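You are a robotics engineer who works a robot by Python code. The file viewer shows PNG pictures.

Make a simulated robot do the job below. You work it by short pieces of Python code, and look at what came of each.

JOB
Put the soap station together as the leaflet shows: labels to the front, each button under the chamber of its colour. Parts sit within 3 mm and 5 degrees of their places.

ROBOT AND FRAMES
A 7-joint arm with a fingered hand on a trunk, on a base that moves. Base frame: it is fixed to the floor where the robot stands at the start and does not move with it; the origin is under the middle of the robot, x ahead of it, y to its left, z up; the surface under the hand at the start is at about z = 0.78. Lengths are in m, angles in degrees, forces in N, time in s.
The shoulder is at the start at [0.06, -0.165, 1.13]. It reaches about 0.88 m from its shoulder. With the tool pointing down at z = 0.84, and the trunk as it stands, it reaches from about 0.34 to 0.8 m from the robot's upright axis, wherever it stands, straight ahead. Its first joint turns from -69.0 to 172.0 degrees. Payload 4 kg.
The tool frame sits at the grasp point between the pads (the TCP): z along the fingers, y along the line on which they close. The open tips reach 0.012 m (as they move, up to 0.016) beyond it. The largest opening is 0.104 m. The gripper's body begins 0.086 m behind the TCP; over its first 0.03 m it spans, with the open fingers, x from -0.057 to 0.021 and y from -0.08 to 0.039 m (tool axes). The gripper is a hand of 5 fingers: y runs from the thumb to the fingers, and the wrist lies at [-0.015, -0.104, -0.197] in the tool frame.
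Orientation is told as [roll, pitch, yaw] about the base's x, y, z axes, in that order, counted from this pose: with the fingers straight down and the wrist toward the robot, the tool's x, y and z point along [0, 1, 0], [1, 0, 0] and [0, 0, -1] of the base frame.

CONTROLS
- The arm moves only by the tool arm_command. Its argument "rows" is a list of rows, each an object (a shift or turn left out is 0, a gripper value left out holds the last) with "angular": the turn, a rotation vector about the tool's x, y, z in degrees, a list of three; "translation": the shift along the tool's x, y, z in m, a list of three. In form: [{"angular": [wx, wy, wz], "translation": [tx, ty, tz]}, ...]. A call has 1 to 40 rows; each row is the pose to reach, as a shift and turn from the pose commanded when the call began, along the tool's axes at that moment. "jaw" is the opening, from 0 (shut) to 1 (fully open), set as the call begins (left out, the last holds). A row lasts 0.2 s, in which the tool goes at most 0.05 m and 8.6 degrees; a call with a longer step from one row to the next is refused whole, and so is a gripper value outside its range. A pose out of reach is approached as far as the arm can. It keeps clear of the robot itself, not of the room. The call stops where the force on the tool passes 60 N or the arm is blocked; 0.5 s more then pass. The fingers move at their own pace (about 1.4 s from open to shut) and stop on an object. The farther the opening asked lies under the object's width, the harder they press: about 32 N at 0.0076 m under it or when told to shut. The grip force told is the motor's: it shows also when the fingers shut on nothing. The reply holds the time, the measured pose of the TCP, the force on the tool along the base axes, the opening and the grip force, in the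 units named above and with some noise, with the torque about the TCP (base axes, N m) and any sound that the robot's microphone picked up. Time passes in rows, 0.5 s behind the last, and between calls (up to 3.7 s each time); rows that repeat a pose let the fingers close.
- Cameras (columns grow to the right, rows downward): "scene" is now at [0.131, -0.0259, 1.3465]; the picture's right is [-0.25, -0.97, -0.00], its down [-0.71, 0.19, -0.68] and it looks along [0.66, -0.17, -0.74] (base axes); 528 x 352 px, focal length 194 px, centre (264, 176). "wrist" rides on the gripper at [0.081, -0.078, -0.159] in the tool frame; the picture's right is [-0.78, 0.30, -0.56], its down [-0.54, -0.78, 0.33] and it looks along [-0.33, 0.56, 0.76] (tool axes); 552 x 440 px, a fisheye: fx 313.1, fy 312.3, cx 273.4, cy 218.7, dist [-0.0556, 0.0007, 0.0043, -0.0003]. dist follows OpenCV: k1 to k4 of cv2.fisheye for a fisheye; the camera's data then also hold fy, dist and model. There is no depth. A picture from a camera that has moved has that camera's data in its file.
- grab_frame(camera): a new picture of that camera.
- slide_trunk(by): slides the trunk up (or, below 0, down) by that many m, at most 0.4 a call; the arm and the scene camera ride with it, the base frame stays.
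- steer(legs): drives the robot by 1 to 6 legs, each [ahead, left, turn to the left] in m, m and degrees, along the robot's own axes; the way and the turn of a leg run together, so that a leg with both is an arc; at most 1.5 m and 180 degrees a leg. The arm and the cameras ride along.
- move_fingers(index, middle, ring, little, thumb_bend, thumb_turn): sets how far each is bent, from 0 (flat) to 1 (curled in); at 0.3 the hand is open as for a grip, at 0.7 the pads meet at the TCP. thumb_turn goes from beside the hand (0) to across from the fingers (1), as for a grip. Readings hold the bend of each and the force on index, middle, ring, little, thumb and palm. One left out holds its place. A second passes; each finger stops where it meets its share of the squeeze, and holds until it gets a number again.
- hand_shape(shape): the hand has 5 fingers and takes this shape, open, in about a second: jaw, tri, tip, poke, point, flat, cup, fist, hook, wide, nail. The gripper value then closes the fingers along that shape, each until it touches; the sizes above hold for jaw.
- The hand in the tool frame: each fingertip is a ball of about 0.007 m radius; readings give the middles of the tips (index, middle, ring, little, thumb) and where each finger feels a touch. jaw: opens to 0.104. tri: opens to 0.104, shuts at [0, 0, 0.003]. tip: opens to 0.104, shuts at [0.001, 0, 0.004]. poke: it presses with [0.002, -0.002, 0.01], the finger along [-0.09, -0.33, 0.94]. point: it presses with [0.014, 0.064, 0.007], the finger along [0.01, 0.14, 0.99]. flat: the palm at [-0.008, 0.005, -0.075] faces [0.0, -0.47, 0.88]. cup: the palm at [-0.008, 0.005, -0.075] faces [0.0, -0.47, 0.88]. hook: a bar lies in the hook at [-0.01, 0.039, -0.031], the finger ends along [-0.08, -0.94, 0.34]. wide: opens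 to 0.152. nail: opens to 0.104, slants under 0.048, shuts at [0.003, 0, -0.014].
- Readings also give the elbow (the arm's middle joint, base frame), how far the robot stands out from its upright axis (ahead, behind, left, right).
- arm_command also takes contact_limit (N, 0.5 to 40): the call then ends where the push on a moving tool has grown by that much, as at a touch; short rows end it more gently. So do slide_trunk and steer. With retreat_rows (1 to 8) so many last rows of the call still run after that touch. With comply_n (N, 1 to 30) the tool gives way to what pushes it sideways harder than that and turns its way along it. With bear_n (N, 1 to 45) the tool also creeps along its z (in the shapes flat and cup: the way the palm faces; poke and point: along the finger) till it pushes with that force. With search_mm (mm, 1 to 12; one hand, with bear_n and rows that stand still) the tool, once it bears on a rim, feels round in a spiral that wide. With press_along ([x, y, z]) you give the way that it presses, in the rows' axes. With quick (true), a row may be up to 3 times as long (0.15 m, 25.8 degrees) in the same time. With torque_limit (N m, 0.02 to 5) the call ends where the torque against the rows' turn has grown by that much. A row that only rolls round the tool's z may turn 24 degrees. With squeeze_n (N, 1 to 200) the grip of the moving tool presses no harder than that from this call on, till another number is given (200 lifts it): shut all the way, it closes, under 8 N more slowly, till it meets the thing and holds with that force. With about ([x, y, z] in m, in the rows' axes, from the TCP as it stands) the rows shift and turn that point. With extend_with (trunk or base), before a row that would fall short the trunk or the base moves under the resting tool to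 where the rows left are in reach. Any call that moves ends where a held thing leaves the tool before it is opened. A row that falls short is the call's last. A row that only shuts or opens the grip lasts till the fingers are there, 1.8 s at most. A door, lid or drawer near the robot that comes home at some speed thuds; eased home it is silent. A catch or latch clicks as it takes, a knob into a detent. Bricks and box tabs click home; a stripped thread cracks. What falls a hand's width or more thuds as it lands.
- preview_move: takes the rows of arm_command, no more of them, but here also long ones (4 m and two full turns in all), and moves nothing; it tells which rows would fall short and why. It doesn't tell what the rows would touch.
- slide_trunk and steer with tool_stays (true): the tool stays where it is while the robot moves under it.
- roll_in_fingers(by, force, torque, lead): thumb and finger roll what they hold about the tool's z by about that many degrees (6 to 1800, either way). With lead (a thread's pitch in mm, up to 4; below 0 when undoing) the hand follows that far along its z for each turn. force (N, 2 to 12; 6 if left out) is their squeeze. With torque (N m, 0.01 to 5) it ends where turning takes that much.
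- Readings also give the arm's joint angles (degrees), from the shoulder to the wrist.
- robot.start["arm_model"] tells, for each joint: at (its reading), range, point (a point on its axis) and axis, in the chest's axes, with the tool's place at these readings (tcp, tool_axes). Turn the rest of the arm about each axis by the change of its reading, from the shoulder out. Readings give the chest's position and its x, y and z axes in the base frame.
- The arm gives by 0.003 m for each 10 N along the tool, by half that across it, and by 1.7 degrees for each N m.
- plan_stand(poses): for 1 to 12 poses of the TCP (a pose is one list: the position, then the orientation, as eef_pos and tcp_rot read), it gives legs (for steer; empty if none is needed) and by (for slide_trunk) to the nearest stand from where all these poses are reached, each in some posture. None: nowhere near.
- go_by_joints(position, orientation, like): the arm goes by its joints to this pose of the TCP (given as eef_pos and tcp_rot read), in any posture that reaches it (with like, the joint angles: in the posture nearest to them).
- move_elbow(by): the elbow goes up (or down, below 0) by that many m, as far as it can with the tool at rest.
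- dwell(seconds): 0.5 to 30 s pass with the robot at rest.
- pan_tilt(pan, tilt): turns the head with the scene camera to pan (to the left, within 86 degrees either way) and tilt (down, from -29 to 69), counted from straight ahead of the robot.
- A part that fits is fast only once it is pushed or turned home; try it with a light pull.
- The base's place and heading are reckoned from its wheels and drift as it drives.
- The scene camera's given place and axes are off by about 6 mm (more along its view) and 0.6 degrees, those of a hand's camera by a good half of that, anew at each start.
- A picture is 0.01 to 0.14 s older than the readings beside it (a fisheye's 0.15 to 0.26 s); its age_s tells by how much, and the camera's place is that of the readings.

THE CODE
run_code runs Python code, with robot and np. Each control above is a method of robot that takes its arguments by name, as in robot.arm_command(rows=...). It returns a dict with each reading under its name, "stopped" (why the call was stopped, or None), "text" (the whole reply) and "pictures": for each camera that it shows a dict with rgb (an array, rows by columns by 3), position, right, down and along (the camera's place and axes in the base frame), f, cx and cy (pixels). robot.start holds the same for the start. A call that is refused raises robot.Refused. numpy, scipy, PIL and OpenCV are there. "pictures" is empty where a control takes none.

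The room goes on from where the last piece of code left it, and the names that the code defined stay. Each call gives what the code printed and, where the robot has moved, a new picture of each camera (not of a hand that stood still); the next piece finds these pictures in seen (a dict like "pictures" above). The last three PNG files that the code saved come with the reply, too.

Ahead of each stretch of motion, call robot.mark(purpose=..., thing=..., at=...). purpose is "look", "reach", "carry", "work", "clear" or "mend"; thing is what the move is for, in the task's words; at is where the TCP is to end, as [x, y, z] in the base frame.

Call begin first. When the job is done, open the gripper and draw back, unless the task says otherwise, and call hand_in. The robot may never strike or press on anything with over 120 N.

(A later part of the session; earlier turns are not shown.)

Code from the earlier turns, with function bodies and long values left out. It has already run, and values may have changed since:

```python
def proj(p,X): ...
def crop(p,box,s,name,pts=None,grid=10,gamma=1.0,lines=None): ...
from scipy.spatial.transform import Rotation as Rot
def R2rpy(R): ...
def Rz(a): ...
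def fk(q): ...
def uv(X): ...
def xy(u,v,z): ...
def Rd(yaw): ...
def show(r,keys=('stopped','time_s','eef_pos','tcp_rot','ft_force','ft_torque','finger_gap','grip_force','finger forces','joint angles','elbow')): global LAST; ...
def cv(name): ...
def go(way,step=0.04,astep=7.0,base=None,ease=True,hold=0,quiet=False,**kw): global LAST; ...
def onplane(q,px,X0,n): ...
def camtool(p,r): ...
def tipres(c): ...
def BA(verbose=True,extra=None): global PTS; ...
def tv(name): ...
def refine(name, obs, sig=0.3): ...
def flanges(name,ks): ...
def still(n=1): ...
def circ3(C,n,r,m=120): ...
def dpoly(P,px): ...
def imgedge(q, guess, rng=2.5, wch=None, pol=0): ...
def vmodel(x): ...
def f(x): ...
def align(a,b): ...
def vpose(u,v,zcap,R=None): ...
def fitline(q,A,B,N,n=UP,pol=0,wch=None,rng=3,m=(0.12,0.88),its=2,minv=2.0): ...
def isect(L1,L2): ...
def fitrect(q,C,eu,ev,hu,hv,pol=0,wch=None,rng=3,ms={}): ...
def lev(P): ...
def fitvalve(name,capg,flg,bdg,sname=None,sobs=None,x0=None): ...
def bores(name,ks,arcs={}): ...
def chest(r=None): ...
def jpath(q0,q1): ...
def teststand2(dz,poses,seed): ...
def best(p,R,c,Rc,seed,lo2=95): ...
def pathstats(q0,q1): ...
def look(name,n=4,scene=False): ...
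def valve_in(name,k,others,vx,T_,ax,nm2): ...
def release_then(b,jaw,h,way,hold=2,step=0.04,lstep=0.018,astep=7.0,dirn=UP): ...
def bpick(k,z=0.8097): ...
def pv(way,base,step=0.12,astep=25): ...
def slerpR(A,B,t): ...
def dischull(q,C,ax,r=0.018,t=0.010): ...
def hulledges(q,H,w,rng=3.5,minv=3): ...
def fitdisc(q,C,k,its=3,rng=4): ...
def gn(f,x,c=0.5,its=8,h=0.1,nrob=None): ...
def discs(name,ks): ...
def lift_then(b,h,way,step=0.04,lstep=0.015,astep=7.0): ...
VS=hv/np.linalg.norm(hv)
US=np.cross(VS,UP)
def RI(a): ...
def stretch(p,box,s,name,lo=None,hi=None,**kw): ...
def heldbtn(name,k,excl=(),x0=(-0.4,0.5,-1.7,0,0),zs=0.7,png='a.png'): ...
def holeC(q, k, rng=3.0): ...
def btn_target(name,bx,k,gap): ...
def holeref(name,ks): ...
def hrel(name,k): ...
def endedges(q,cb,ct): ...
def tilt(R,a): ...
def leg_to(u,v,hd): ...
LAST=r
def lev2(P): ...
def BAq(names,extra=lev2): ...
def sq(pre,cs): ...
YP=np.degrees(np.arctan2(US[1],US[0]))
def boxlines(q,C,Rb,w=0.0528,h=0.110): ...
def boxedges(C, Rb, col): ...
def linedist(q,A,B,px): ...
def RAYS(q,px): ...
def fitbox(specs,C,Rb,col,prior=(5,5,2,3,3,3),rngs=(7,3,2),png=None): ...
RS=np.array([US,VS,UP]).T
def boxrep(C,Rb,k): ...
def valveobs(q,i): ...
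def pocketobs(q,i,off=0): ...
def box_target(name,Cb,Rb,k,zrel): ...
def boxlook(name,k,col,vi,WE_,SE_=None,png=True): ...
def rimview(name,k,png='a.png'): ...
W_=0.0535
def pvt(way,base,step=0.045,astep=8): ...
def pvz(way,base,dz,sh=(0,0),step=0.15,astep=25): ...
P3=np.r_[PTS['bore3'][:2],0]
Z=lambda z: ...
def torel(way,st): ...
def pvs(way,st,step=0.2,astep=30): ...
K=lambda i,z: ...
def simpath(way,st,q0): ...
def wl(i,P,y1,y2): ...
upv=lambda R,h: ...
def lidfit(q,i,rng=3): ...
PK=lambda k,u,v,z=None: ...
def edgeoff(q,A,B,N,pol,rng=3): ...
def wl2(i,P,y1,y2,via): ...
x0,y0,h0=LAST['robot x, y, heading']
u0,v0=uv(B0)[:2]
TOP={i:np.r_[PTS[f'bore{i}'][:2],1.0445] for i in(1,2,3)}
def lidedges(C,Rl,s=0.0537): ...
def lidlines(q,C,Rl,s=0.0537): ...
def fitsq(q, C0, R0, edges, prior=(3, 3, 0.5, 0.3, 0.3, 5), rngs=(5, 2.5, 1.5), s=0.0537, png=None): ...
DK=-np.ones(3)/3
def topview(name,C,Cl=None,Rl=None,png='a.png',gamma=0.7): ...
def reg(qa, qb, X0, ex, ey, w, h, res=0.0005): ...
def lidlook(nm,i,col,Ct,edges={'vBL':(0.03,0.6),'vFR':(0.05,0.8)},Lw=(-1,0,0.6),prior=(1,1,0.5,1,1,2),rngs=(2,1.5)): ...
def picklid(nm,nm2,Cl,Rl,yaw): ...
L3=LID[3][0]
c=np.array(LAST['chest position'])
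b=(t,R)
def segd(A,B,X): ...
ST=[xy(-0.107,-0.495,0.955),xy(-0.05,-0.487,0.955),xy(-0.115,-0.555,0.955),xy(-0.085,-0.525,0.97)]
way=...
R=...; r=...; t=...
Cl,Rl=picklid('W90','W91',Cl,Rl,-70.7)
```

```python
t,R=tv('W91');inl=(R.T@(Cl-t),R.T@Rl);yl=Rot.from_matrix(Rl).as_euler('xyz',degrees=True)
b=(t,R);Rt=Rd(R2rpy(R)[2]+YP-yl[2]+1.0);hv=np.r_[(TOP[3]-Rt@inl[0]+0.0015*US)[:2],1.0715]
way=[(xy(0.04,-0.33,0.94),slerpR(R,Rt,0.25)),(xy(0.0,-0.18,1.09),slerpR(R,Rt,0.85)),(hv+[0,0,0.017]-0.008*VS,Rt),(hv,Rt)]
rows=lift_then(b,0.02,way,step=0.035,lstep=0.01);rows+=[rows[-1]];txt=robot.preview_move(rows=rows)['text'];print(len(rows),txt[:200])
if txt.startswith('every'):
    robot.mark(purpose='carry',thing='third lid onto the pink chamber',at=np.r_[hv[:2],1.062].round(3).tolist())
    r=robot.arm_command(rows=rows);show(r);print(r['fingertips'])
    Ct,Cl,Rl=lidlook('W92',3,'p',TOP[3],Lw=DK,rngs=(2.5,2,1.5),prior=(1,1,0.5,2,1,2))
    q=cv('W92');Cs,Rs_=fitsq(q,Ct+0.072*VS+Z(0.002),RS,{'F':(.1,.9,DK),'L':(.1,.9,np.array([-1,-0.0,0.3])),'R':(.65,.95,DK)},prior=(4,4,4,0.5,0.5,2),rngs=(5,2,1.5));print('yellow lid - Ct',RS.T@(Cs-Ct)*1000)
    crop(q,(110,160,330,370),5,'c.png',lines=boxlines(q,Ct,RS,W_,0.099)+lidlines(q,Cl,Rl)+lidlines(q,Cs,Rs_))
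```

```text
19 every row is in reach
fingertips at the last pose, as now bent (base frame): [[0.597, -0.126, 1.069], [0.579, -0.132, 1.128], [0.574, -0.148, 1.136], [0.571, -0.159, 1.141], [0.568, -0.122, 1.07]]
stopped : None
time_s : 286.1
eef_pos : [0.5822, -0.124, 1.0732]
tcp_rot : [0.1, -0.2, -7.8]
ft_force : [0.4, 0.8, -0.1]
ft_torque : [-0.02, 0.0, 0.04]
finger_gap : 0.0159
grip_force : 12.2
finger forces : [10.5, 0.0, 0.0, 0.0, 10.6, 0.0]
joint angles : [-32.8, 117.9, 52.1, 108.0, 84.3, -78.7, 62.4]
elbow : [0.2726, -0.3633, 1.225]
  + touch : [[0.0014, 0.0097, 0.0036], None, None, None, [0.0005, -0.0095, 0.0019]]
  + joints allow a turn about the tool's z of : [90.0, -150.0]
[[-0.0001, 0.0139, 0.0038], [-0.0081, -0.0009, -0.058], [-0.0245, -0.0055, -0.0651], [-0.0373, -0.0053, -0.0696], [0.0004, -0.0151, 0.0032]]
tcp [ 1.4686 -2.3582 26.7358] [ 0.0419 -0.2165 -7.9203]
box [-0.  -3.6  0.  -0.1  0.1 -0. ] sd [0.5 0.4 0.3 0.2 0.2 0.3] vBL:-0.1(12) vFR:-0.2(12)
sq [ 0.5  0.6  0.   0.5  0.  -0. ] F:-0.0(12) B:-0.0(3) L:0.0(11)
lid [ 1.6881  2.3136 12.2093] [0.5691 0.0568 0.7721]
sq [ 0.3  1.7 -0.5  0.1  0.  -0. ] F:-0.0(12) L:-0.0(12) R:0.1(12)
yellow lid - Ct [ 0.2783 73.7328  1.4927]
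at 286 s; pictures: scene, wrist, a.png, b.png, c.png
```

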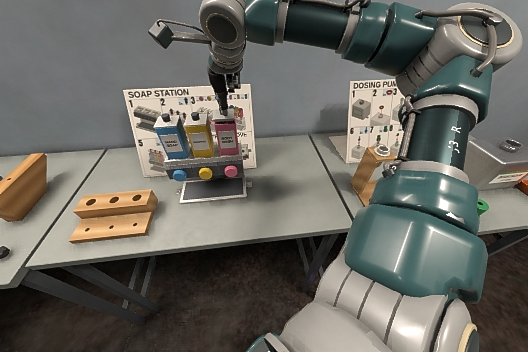

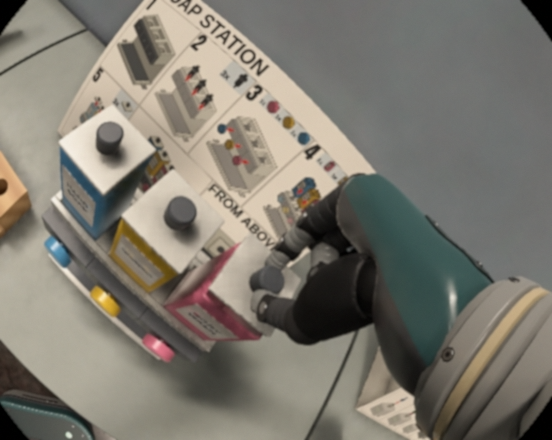

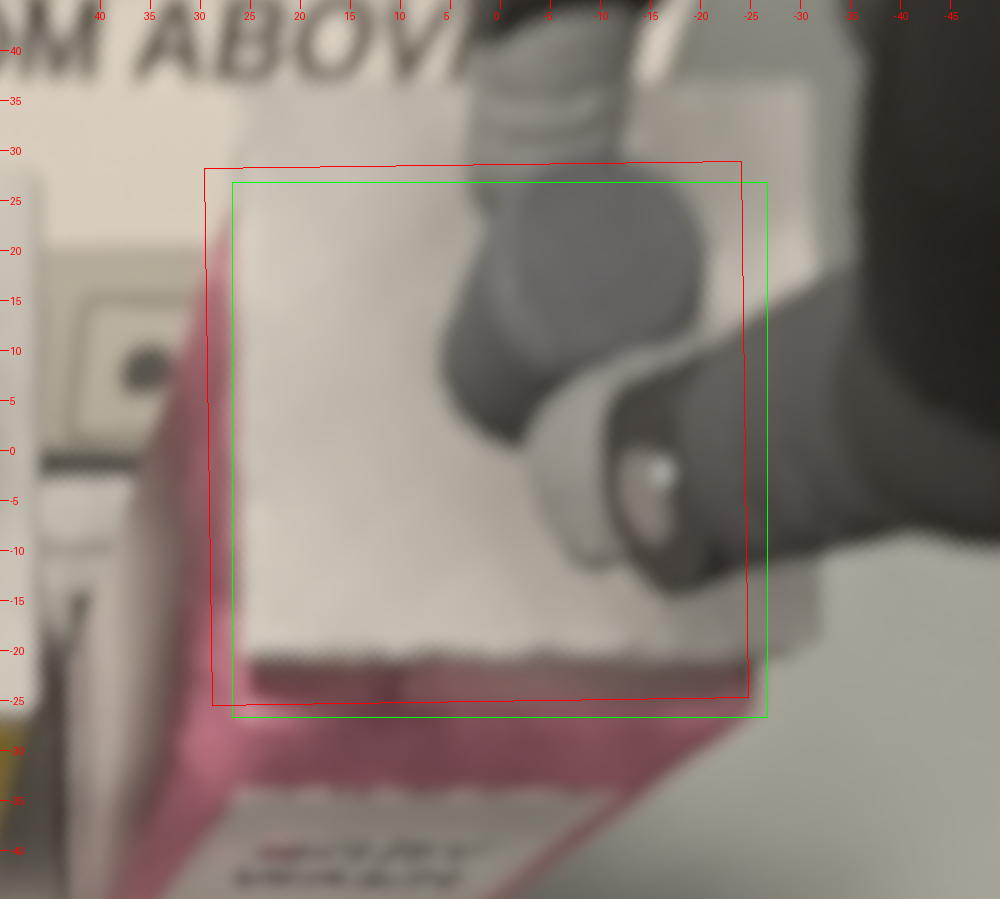

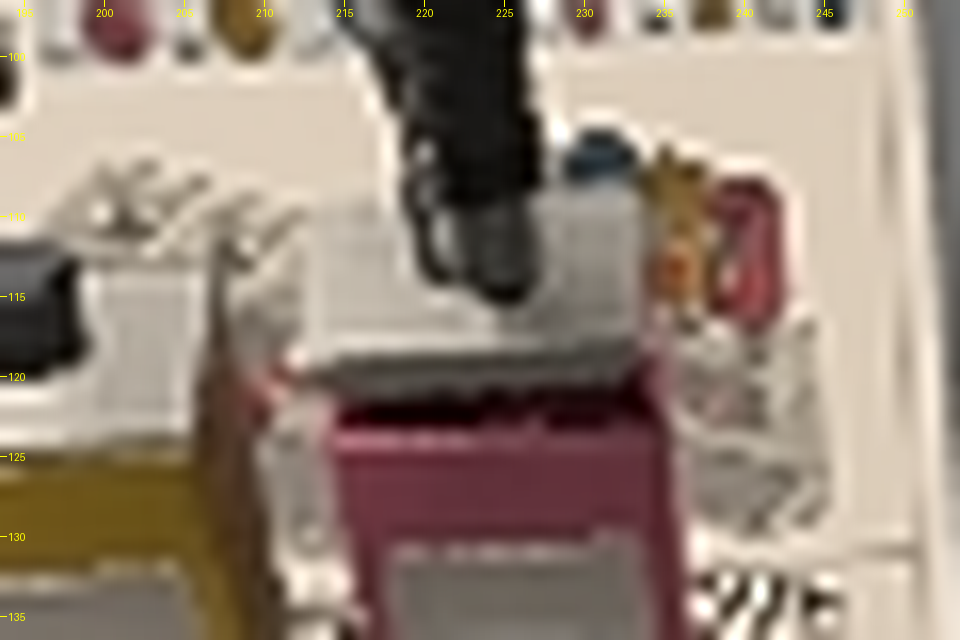

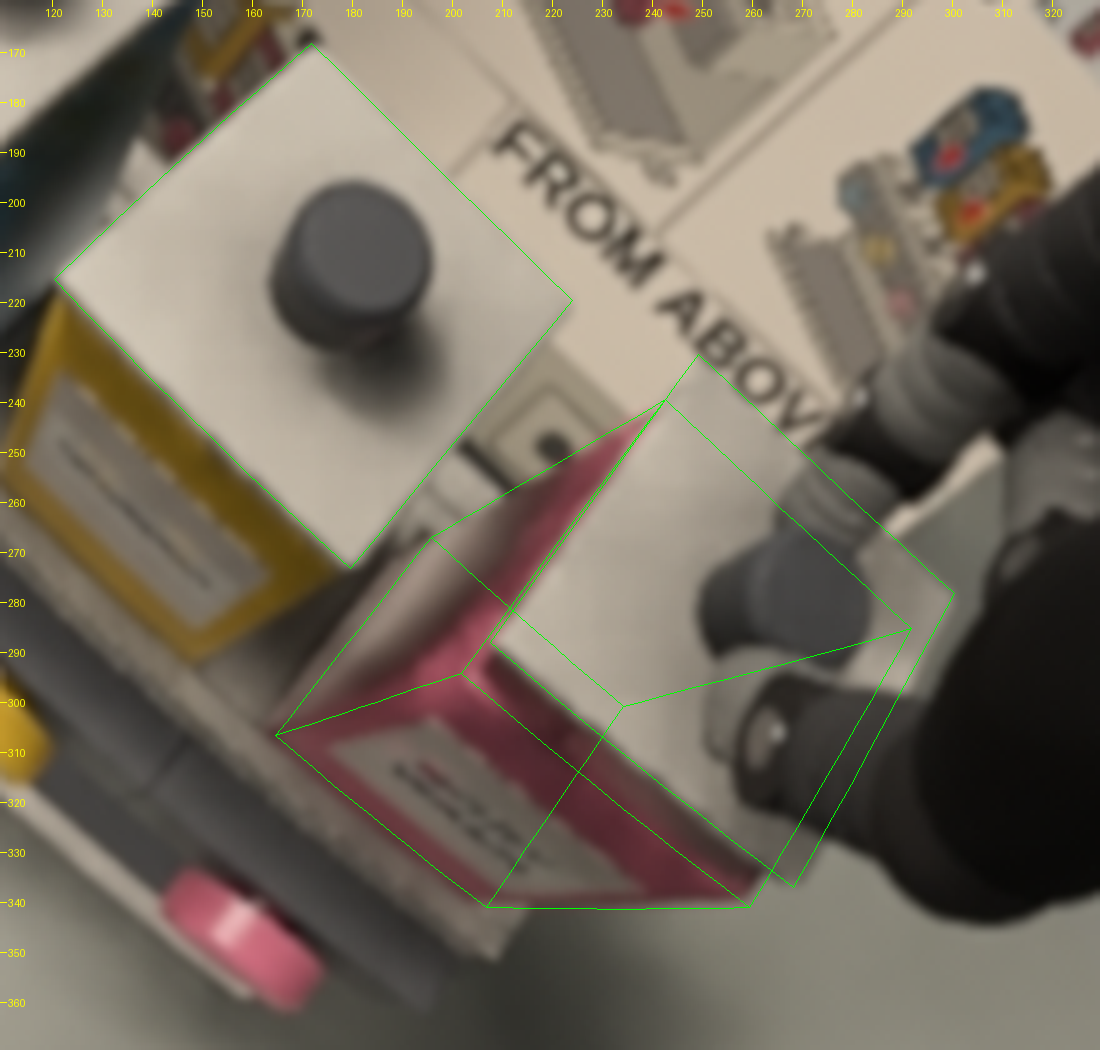

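```python
t,R=tv('W92');inl=(R.T@(Cl-t),R.T@Rl)
Rn=Rz(-0.4)@R;tg=Cl-0.0022*US-0.0014*VS+Z(-0.0035)-Rn@inl[0]
r=go([(tg,Rn)],step=0.004,base=(t,R),quiet=True,contact_limit=3);print(r['eef_pos'],r['tcp_rot'],r['ft_force'])
Ct2,Cl,Rl=lidlook('W93',3,'p',Ct,Lw=DK,prior=(1,1,0.5,2,1,2))
q=cv('W93');Cs,Rs_=fitsq(q,Ct2+0.0735*VS+Z(0.002),RS,{'F':(.1,.9,DK),'L':(.1,.9,np.array([-1,-0.0,0.3])),'R':(.65,.95,DK)},prior=(4,4,4,0.5,0.5,2),rngs=(4,2,1.5));print('yellow lid - Ct',RS.T@(Cs-Ct2)*1000)
```

```text
[0.5801, -0.1229, 1.0687] [0.1, -0.2, -8.2] [0.1, -0.7, -0.9]
tcp [-0.2965 -1.8778 24.4213] [ 0.1323 -0.0079 -8.3252]
box [ 0.1  1.  -0.  -0.1  0.1  0. ] sd [0.5 0.4 0.3 0.2 0.2 0.3] vBL:-0.0(12) vFR:-0.2(12)
sq [-0.1  0.6  0.   0.7 -0.3 -2.3] F:-0.0(12) B:-0.2(2) L:-0.0(12)
lid [-0.3539  2.4395  9.905 ] [ 1.3513 -0.0147 -1.9275]
sq [ 0.9  0.3  0.2  0.1  0.  -0.6] F:-0.0(12) L:-0.0(12) R:0.1(12)
yellow lid - Ct [ 0.9076 73.8451  2.1741]
at 287 s; pictures: scene, wrist, a.png, b.png
```

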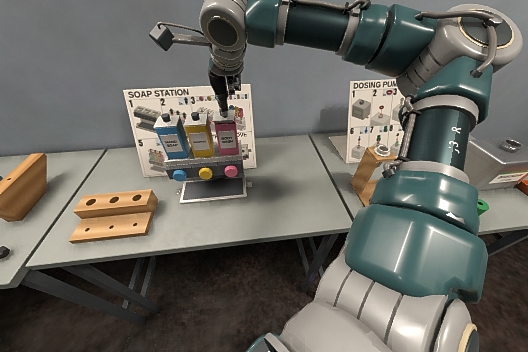

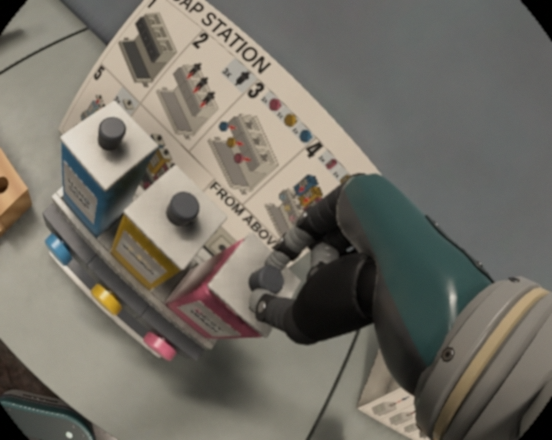

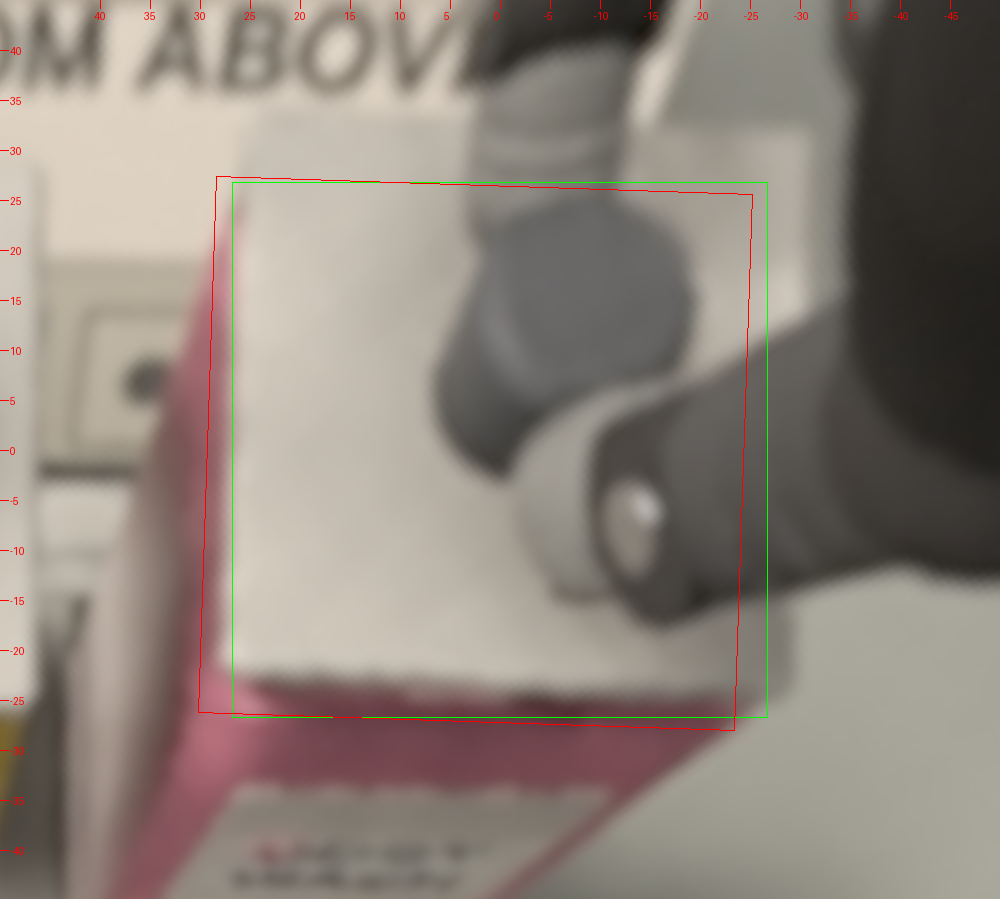

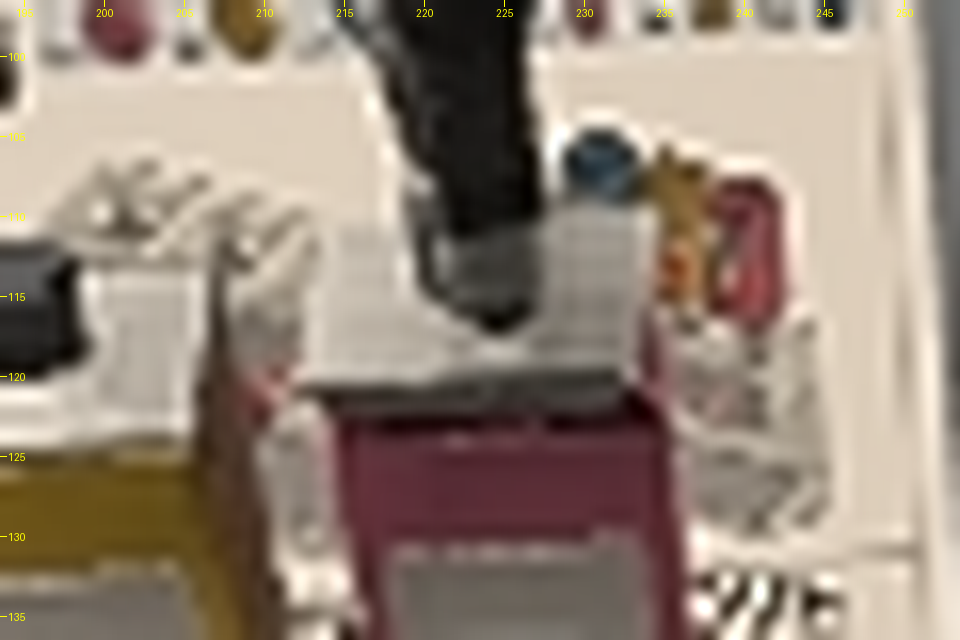

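```python
t,R=tv('W93');d=0.0004*US-0.0014*VS;inl=(R.T@(Cl-t),R.T@Rl)
rows=[{'translation':(R.T@(d+Z(-z))).tolist(),'angular':[0,0,-1.6]} for z in (0.0,0.001,0.0025,0.004,0.0055,0.007,0.0085,0.011)]
r=robot.arm_command(rows=rows,contact_limit=3);show(r);print(r['fingertips'])
Ct3,Cl,Rl=lidlook('W94',3,'p',Ct2,Lw=DK,prior=(1,1,0.5,2,1,2))
q=cv('W94');Cs,Rs_=fitsq(q,Ct3+0.0735*VS+Z(0.002),RS,{'F':(.1,.9,DK),'L':(.1,.9,np.array([-1,-0.0,0.3])),'R':(.65,.95,DK)},prior=(4,4,4,0.5,0.5,2),rngs=(4,2,1.5));print('yellow lid - lid',RS.T@(Cs-Cl)*1000)
```

```text
stopped : stopped in row 8: the force on the tool changed by as much as was asked; the commanded pose now lies on the row's line, as far along as the tool got
time_s : 289.1
eef_pos : [0.5806, -0.1257, 1.0617]
tcp_rot : [0.2, -0.1, -6.4]
ft_force : [-0.4, 1.1, 1.1]
ft_torque : [0.02, -0.02, 0.02]
finger_gap : 0.0158
grip_force : 12.0
finger forces : [10.7, 0.1, 0.1, 0.0, 10.9, 0.0]
joint angles : [-32.9, 116.4, 51.3, 109.1, 83.7, -77.5, 61.3]
elbow : [0.2645, -0.3663, 1.2163]
  + touch : [[0.0015, 0.009, 0.0034], None, None, None, [0.0012, -0.0095, 0.0018]]
  + joints allow a turn about the tool's z of : [100.0, -150.0]
  + heard : snap
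  + stopped in row 8 : the force on the tool changed by as much as was asked; the commanded pose now lies on the row's line, as far along as the tool got
[[-0.0003, 0.0134, 0.0051], [-0.0081, -0.0009, -0.058], [-0.0245, -0.004, -0.066], [-0.0373, -0.0053, -0.0696], [0.0011, -0.0144, 0.0035]]
tcp [ 0.0032 -4.2388 17.3458] [ 0.1322  0.0477 -6.556 ]
box [ 0.4 -0.3 -0.  -0.   0.  -0. ] sd [0.5 0.4 0.3 0.2 0.2 0.3] vBL:0.1(12) vFR:-0.1(12)
sq [ 0.1  0.1  0.1 -0.2 -0.3 -0.4] F:-0.0(12) B:-0.0(4) L:-0.0(12)
lid [-0.3699  0.4652  2.8878] [ 1.1163 -0.254  -0.5509]
sq [-1.   1.2 -0.1  0.   0.  -0.3] F:0.0(12) L:-0.0(11) R:0.1(12)
yellow lid - lid [-0.6509 74.2047 -1.0282]
at 289 s; pictures: scene, wrist, a.png, b.png
```

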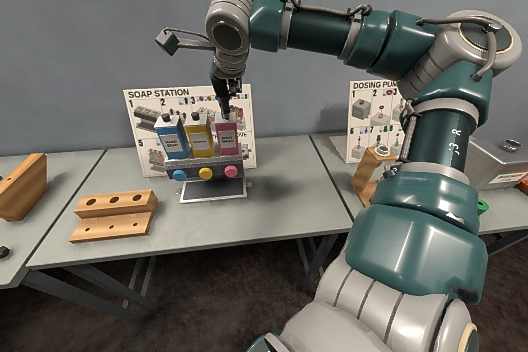

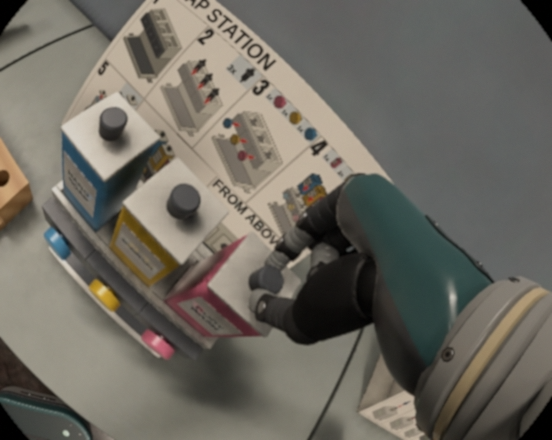

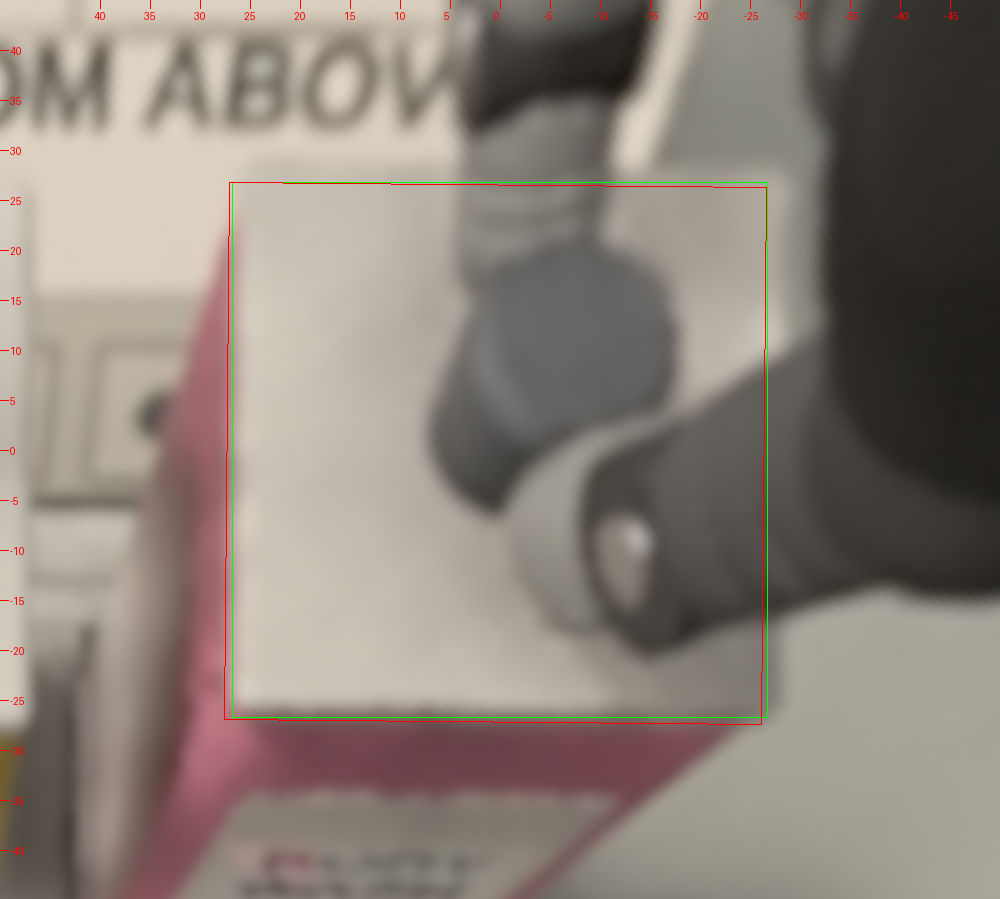

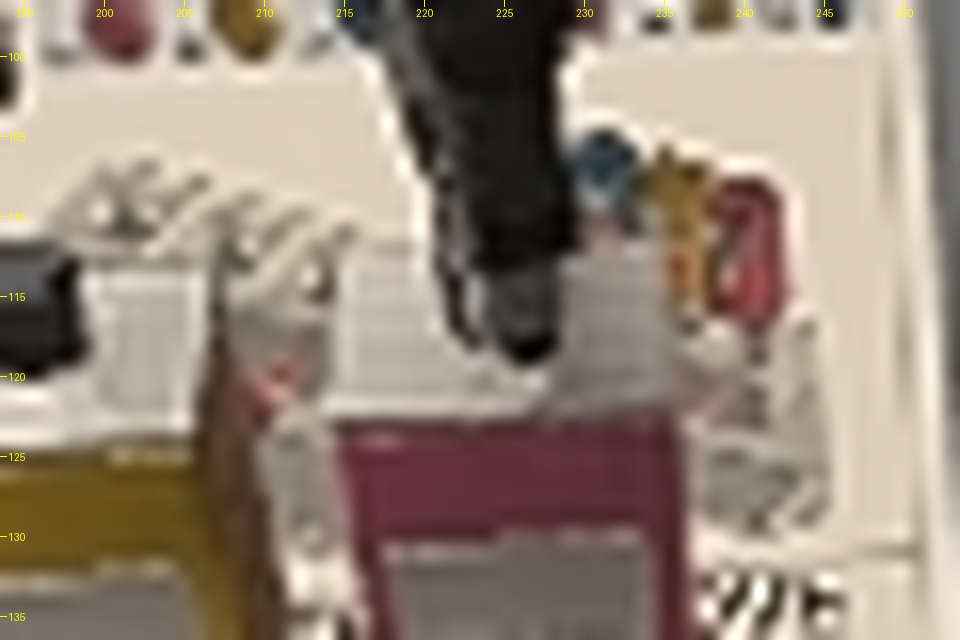

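```python
t,R=tv('W94');b=(t,R);pe=xy(-0.12,-0.18,1.11)
rows=release_then(b,0.4,0.034,[(pe,R)],hold=2,lstep=0.017,step=0.035);txt=robot.preview_move(rows=rows)['text'];print(len(rows),txt[:200])
if txt.startswith('every'):
    robot.mark(purpose='clear',thing='third lid',at=pe.round(3).tolist())
    r=robot.arm_command(rows=rows,jaw=0.8);show(r)
    look('W95',10,scene=True);q=cv('W95')
    crop(q,(40,20,300,260),4,'a.png',grid=20)
    qs=cv('S95');cc=proj(qs,TOP[2]).round().astype(int);crop(qs,(cc[0]-60,cc[1]-30,cc[0]+65,cc[1]+90),8,'b.png')
```

```text
11 every row is in reach
fingertips at the last pose, as now bent (base frame): [[0.458, -0.182, 1.106], [0.442, -0.188, 1.168], [0.438, -0.205, 1.176], [0.436, -0.217, 1.18], [0.43, -0.178, 1.107]]
stopped : None
time_s : 293.0
eef_pos : [0.4457, -0.1812, 1.1104]
tcp_rot : [0.2, -0.2, -6.4]
ft_force : [-0.2, 0.5, -0.2]
ft_torque : [0.0, -0.03, 0.0]
finger_gap : 0.0847
grip_force : 0.2
finger forces : [0.1, 0.0, 0.0, 0.0, 0.0, 0.0]
joint angles : [-10.1, 98.7, 53.8, 125.8, 90.4, -101.2, 58.5]
elbow : [0.2031, -0.4228, 1.1493]
  + joints allow a turn about the tool's z of : [130.0, -190.0]
at 293 s; pictures: scene, wrist, a.png, b.png
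```

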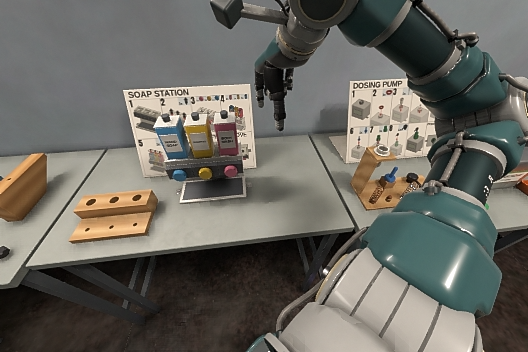

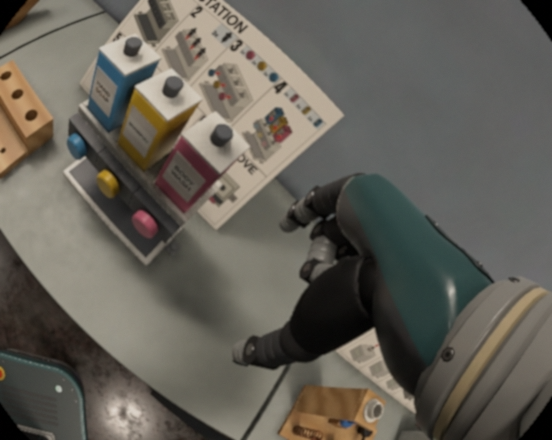

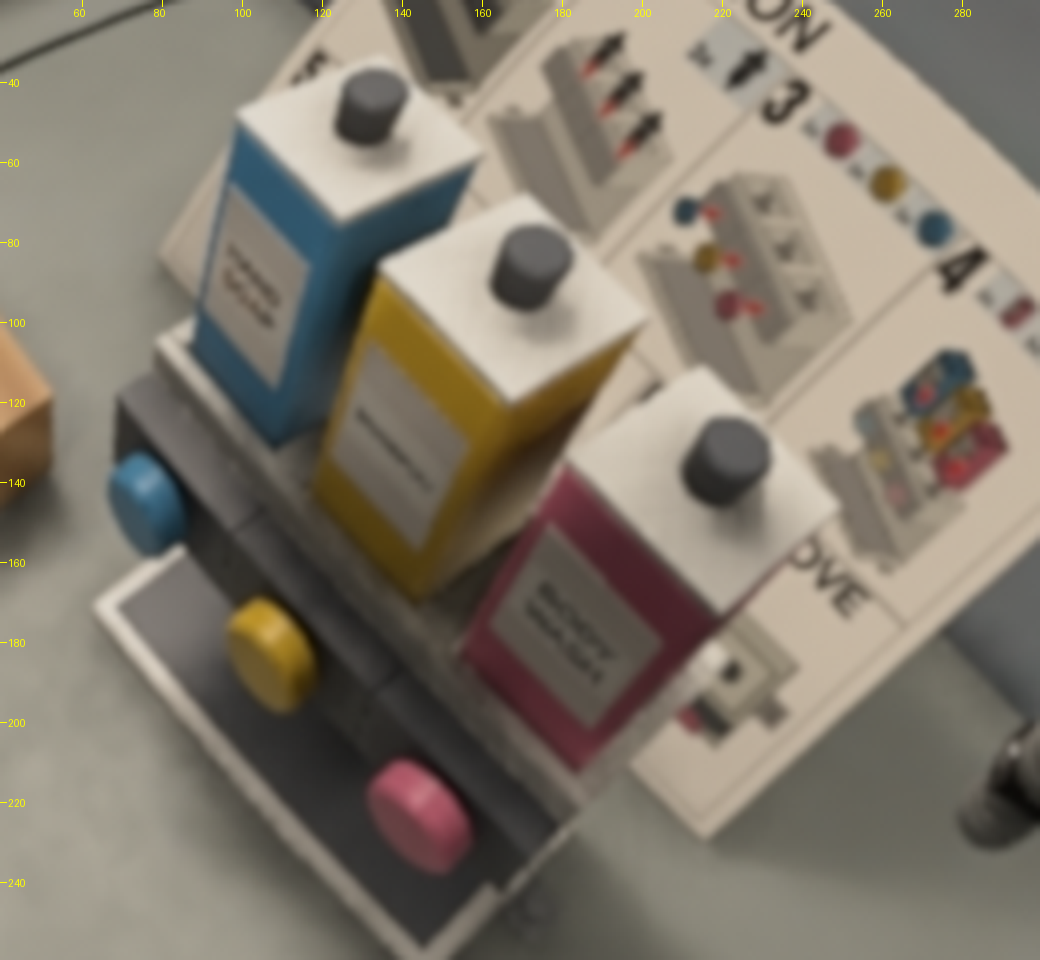

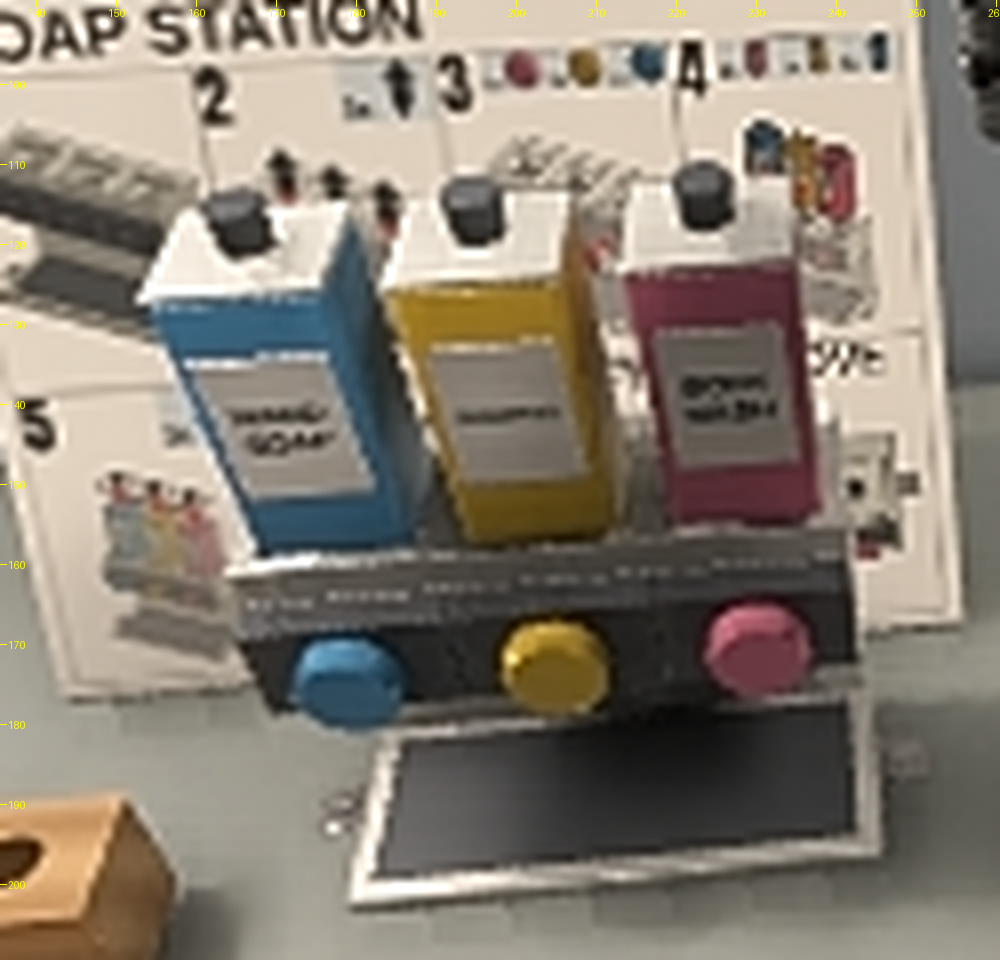

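```python
q=cv('W95');out={};LL=[]
for i in (1,2,3):
    Cs,Rs_=fitsq(q,TOP[i]+Z(0.002),RS,{'F':(.1,.9,DK),'R':(.1,.9,DK),'L':(.1,.9,DK),'B':(.75,.95,DK)} if i<3 else {'F':(.1,.9,DK),'R':(.1,.9,DK),'L':(.1,.9,DK),'B':(.1,.9,DK)},prior=(4,4,0.3,0.3,0.3,3),rngs=(5,2,1.5))
    out[i]=RS.T@(Cs-TOP[i])*1000;LL+=lidlines(q,Cs,Rs_);print(i,out[i].round(1),Rot.from_matrix(RS.T@Rs_).as_rotvec(degrees=True).round(1))
m=np.mean(list(out.values()),0);print('about their mean',{i:(out[i]-m).round(1) for i in out})
crop(q,(80,20,270,230),5,'a.png',grid=20,lines=LL)
crop(cv('W64'),(70,150,160,240),11,'b.png',grid=0,gamma=0.7)
print(edgeoff(q,PK('bore2',-34.2,90),PK('bore2',-34.2,-90),-US,-1))
```

```text
sq [ 1.2  1.3  0.1  0.1 -0.1  1.1] F:-0.1(12) R:-0.2(12) L:-0.4(9) B:-0.1(11)
1 [1.2 1.3 2.1] [ 0.1 -0.1  1.1]
sq [ 0.3  0.6  0.1  0.1 -0.  -0.1] F:-0.0(12) R:-0.2(12) L:-0.5(11) B:0.0(10)
2 [0.3 0.6 2.1] [ 0.1 -0.  -0.1]
sq [ 0.8 -0.3 -0.  -0.  -0.2 -0.1] F:-0.1(12) R:0.2(12) L:0.2(11) B:-0.3(9)
3 [ 0.8 -0.3  2. ] [-0.  -0.2 -0.1]
about their mean {1: array([0.4, 0.8, 0. ]), 2: array([-0.5,  0.1,  0. ]), 3: array([ 0. , -0.8, -0.1])}
(np.float64(1.64), np.float64(2.11), 17, np.float64(0.47))
at 293 s; pictures: a.png, b.png
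```

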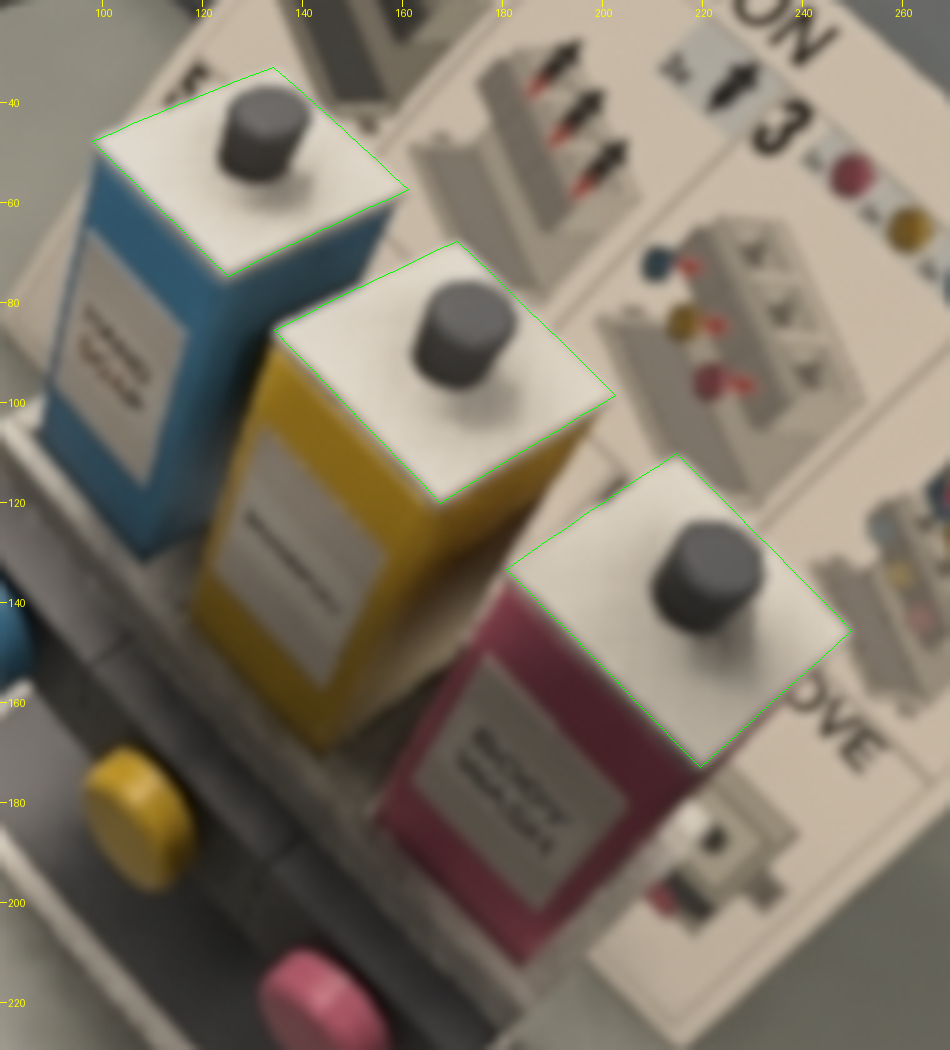

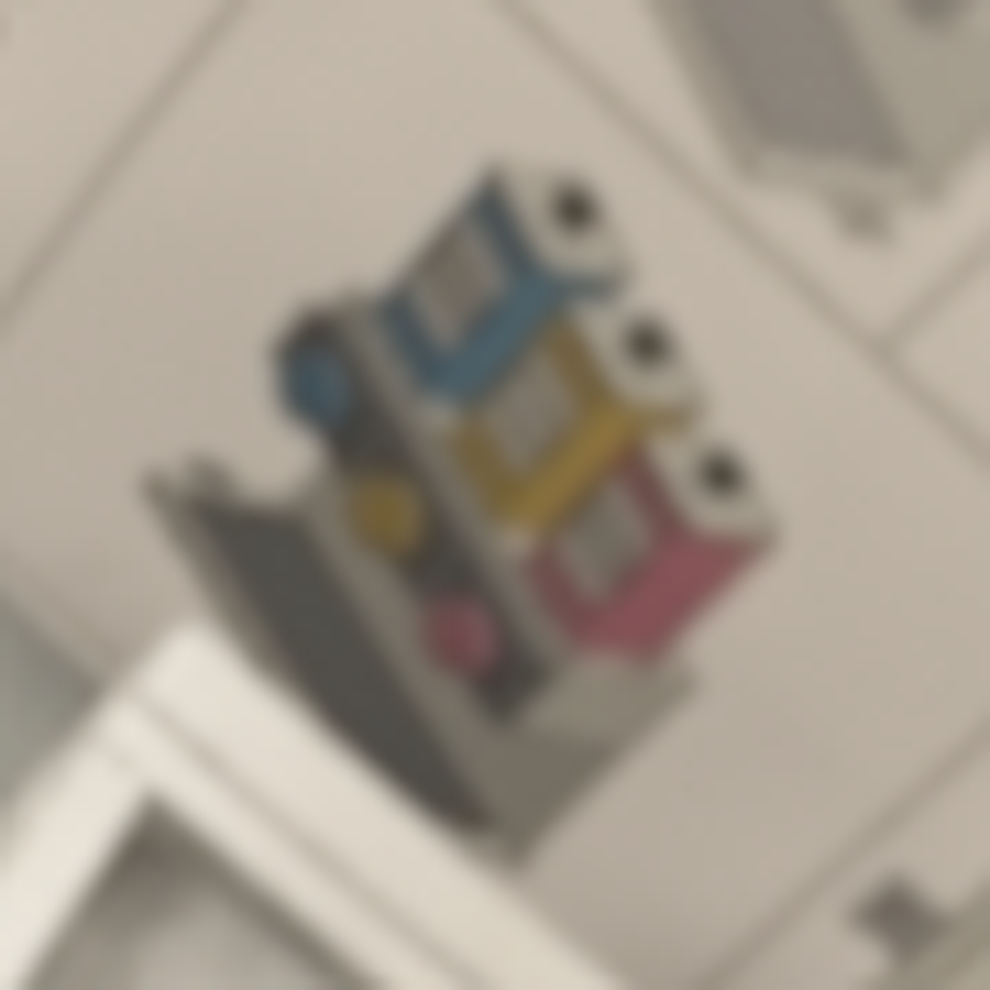

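Request:
hand_in()

```text
Handed in.
```

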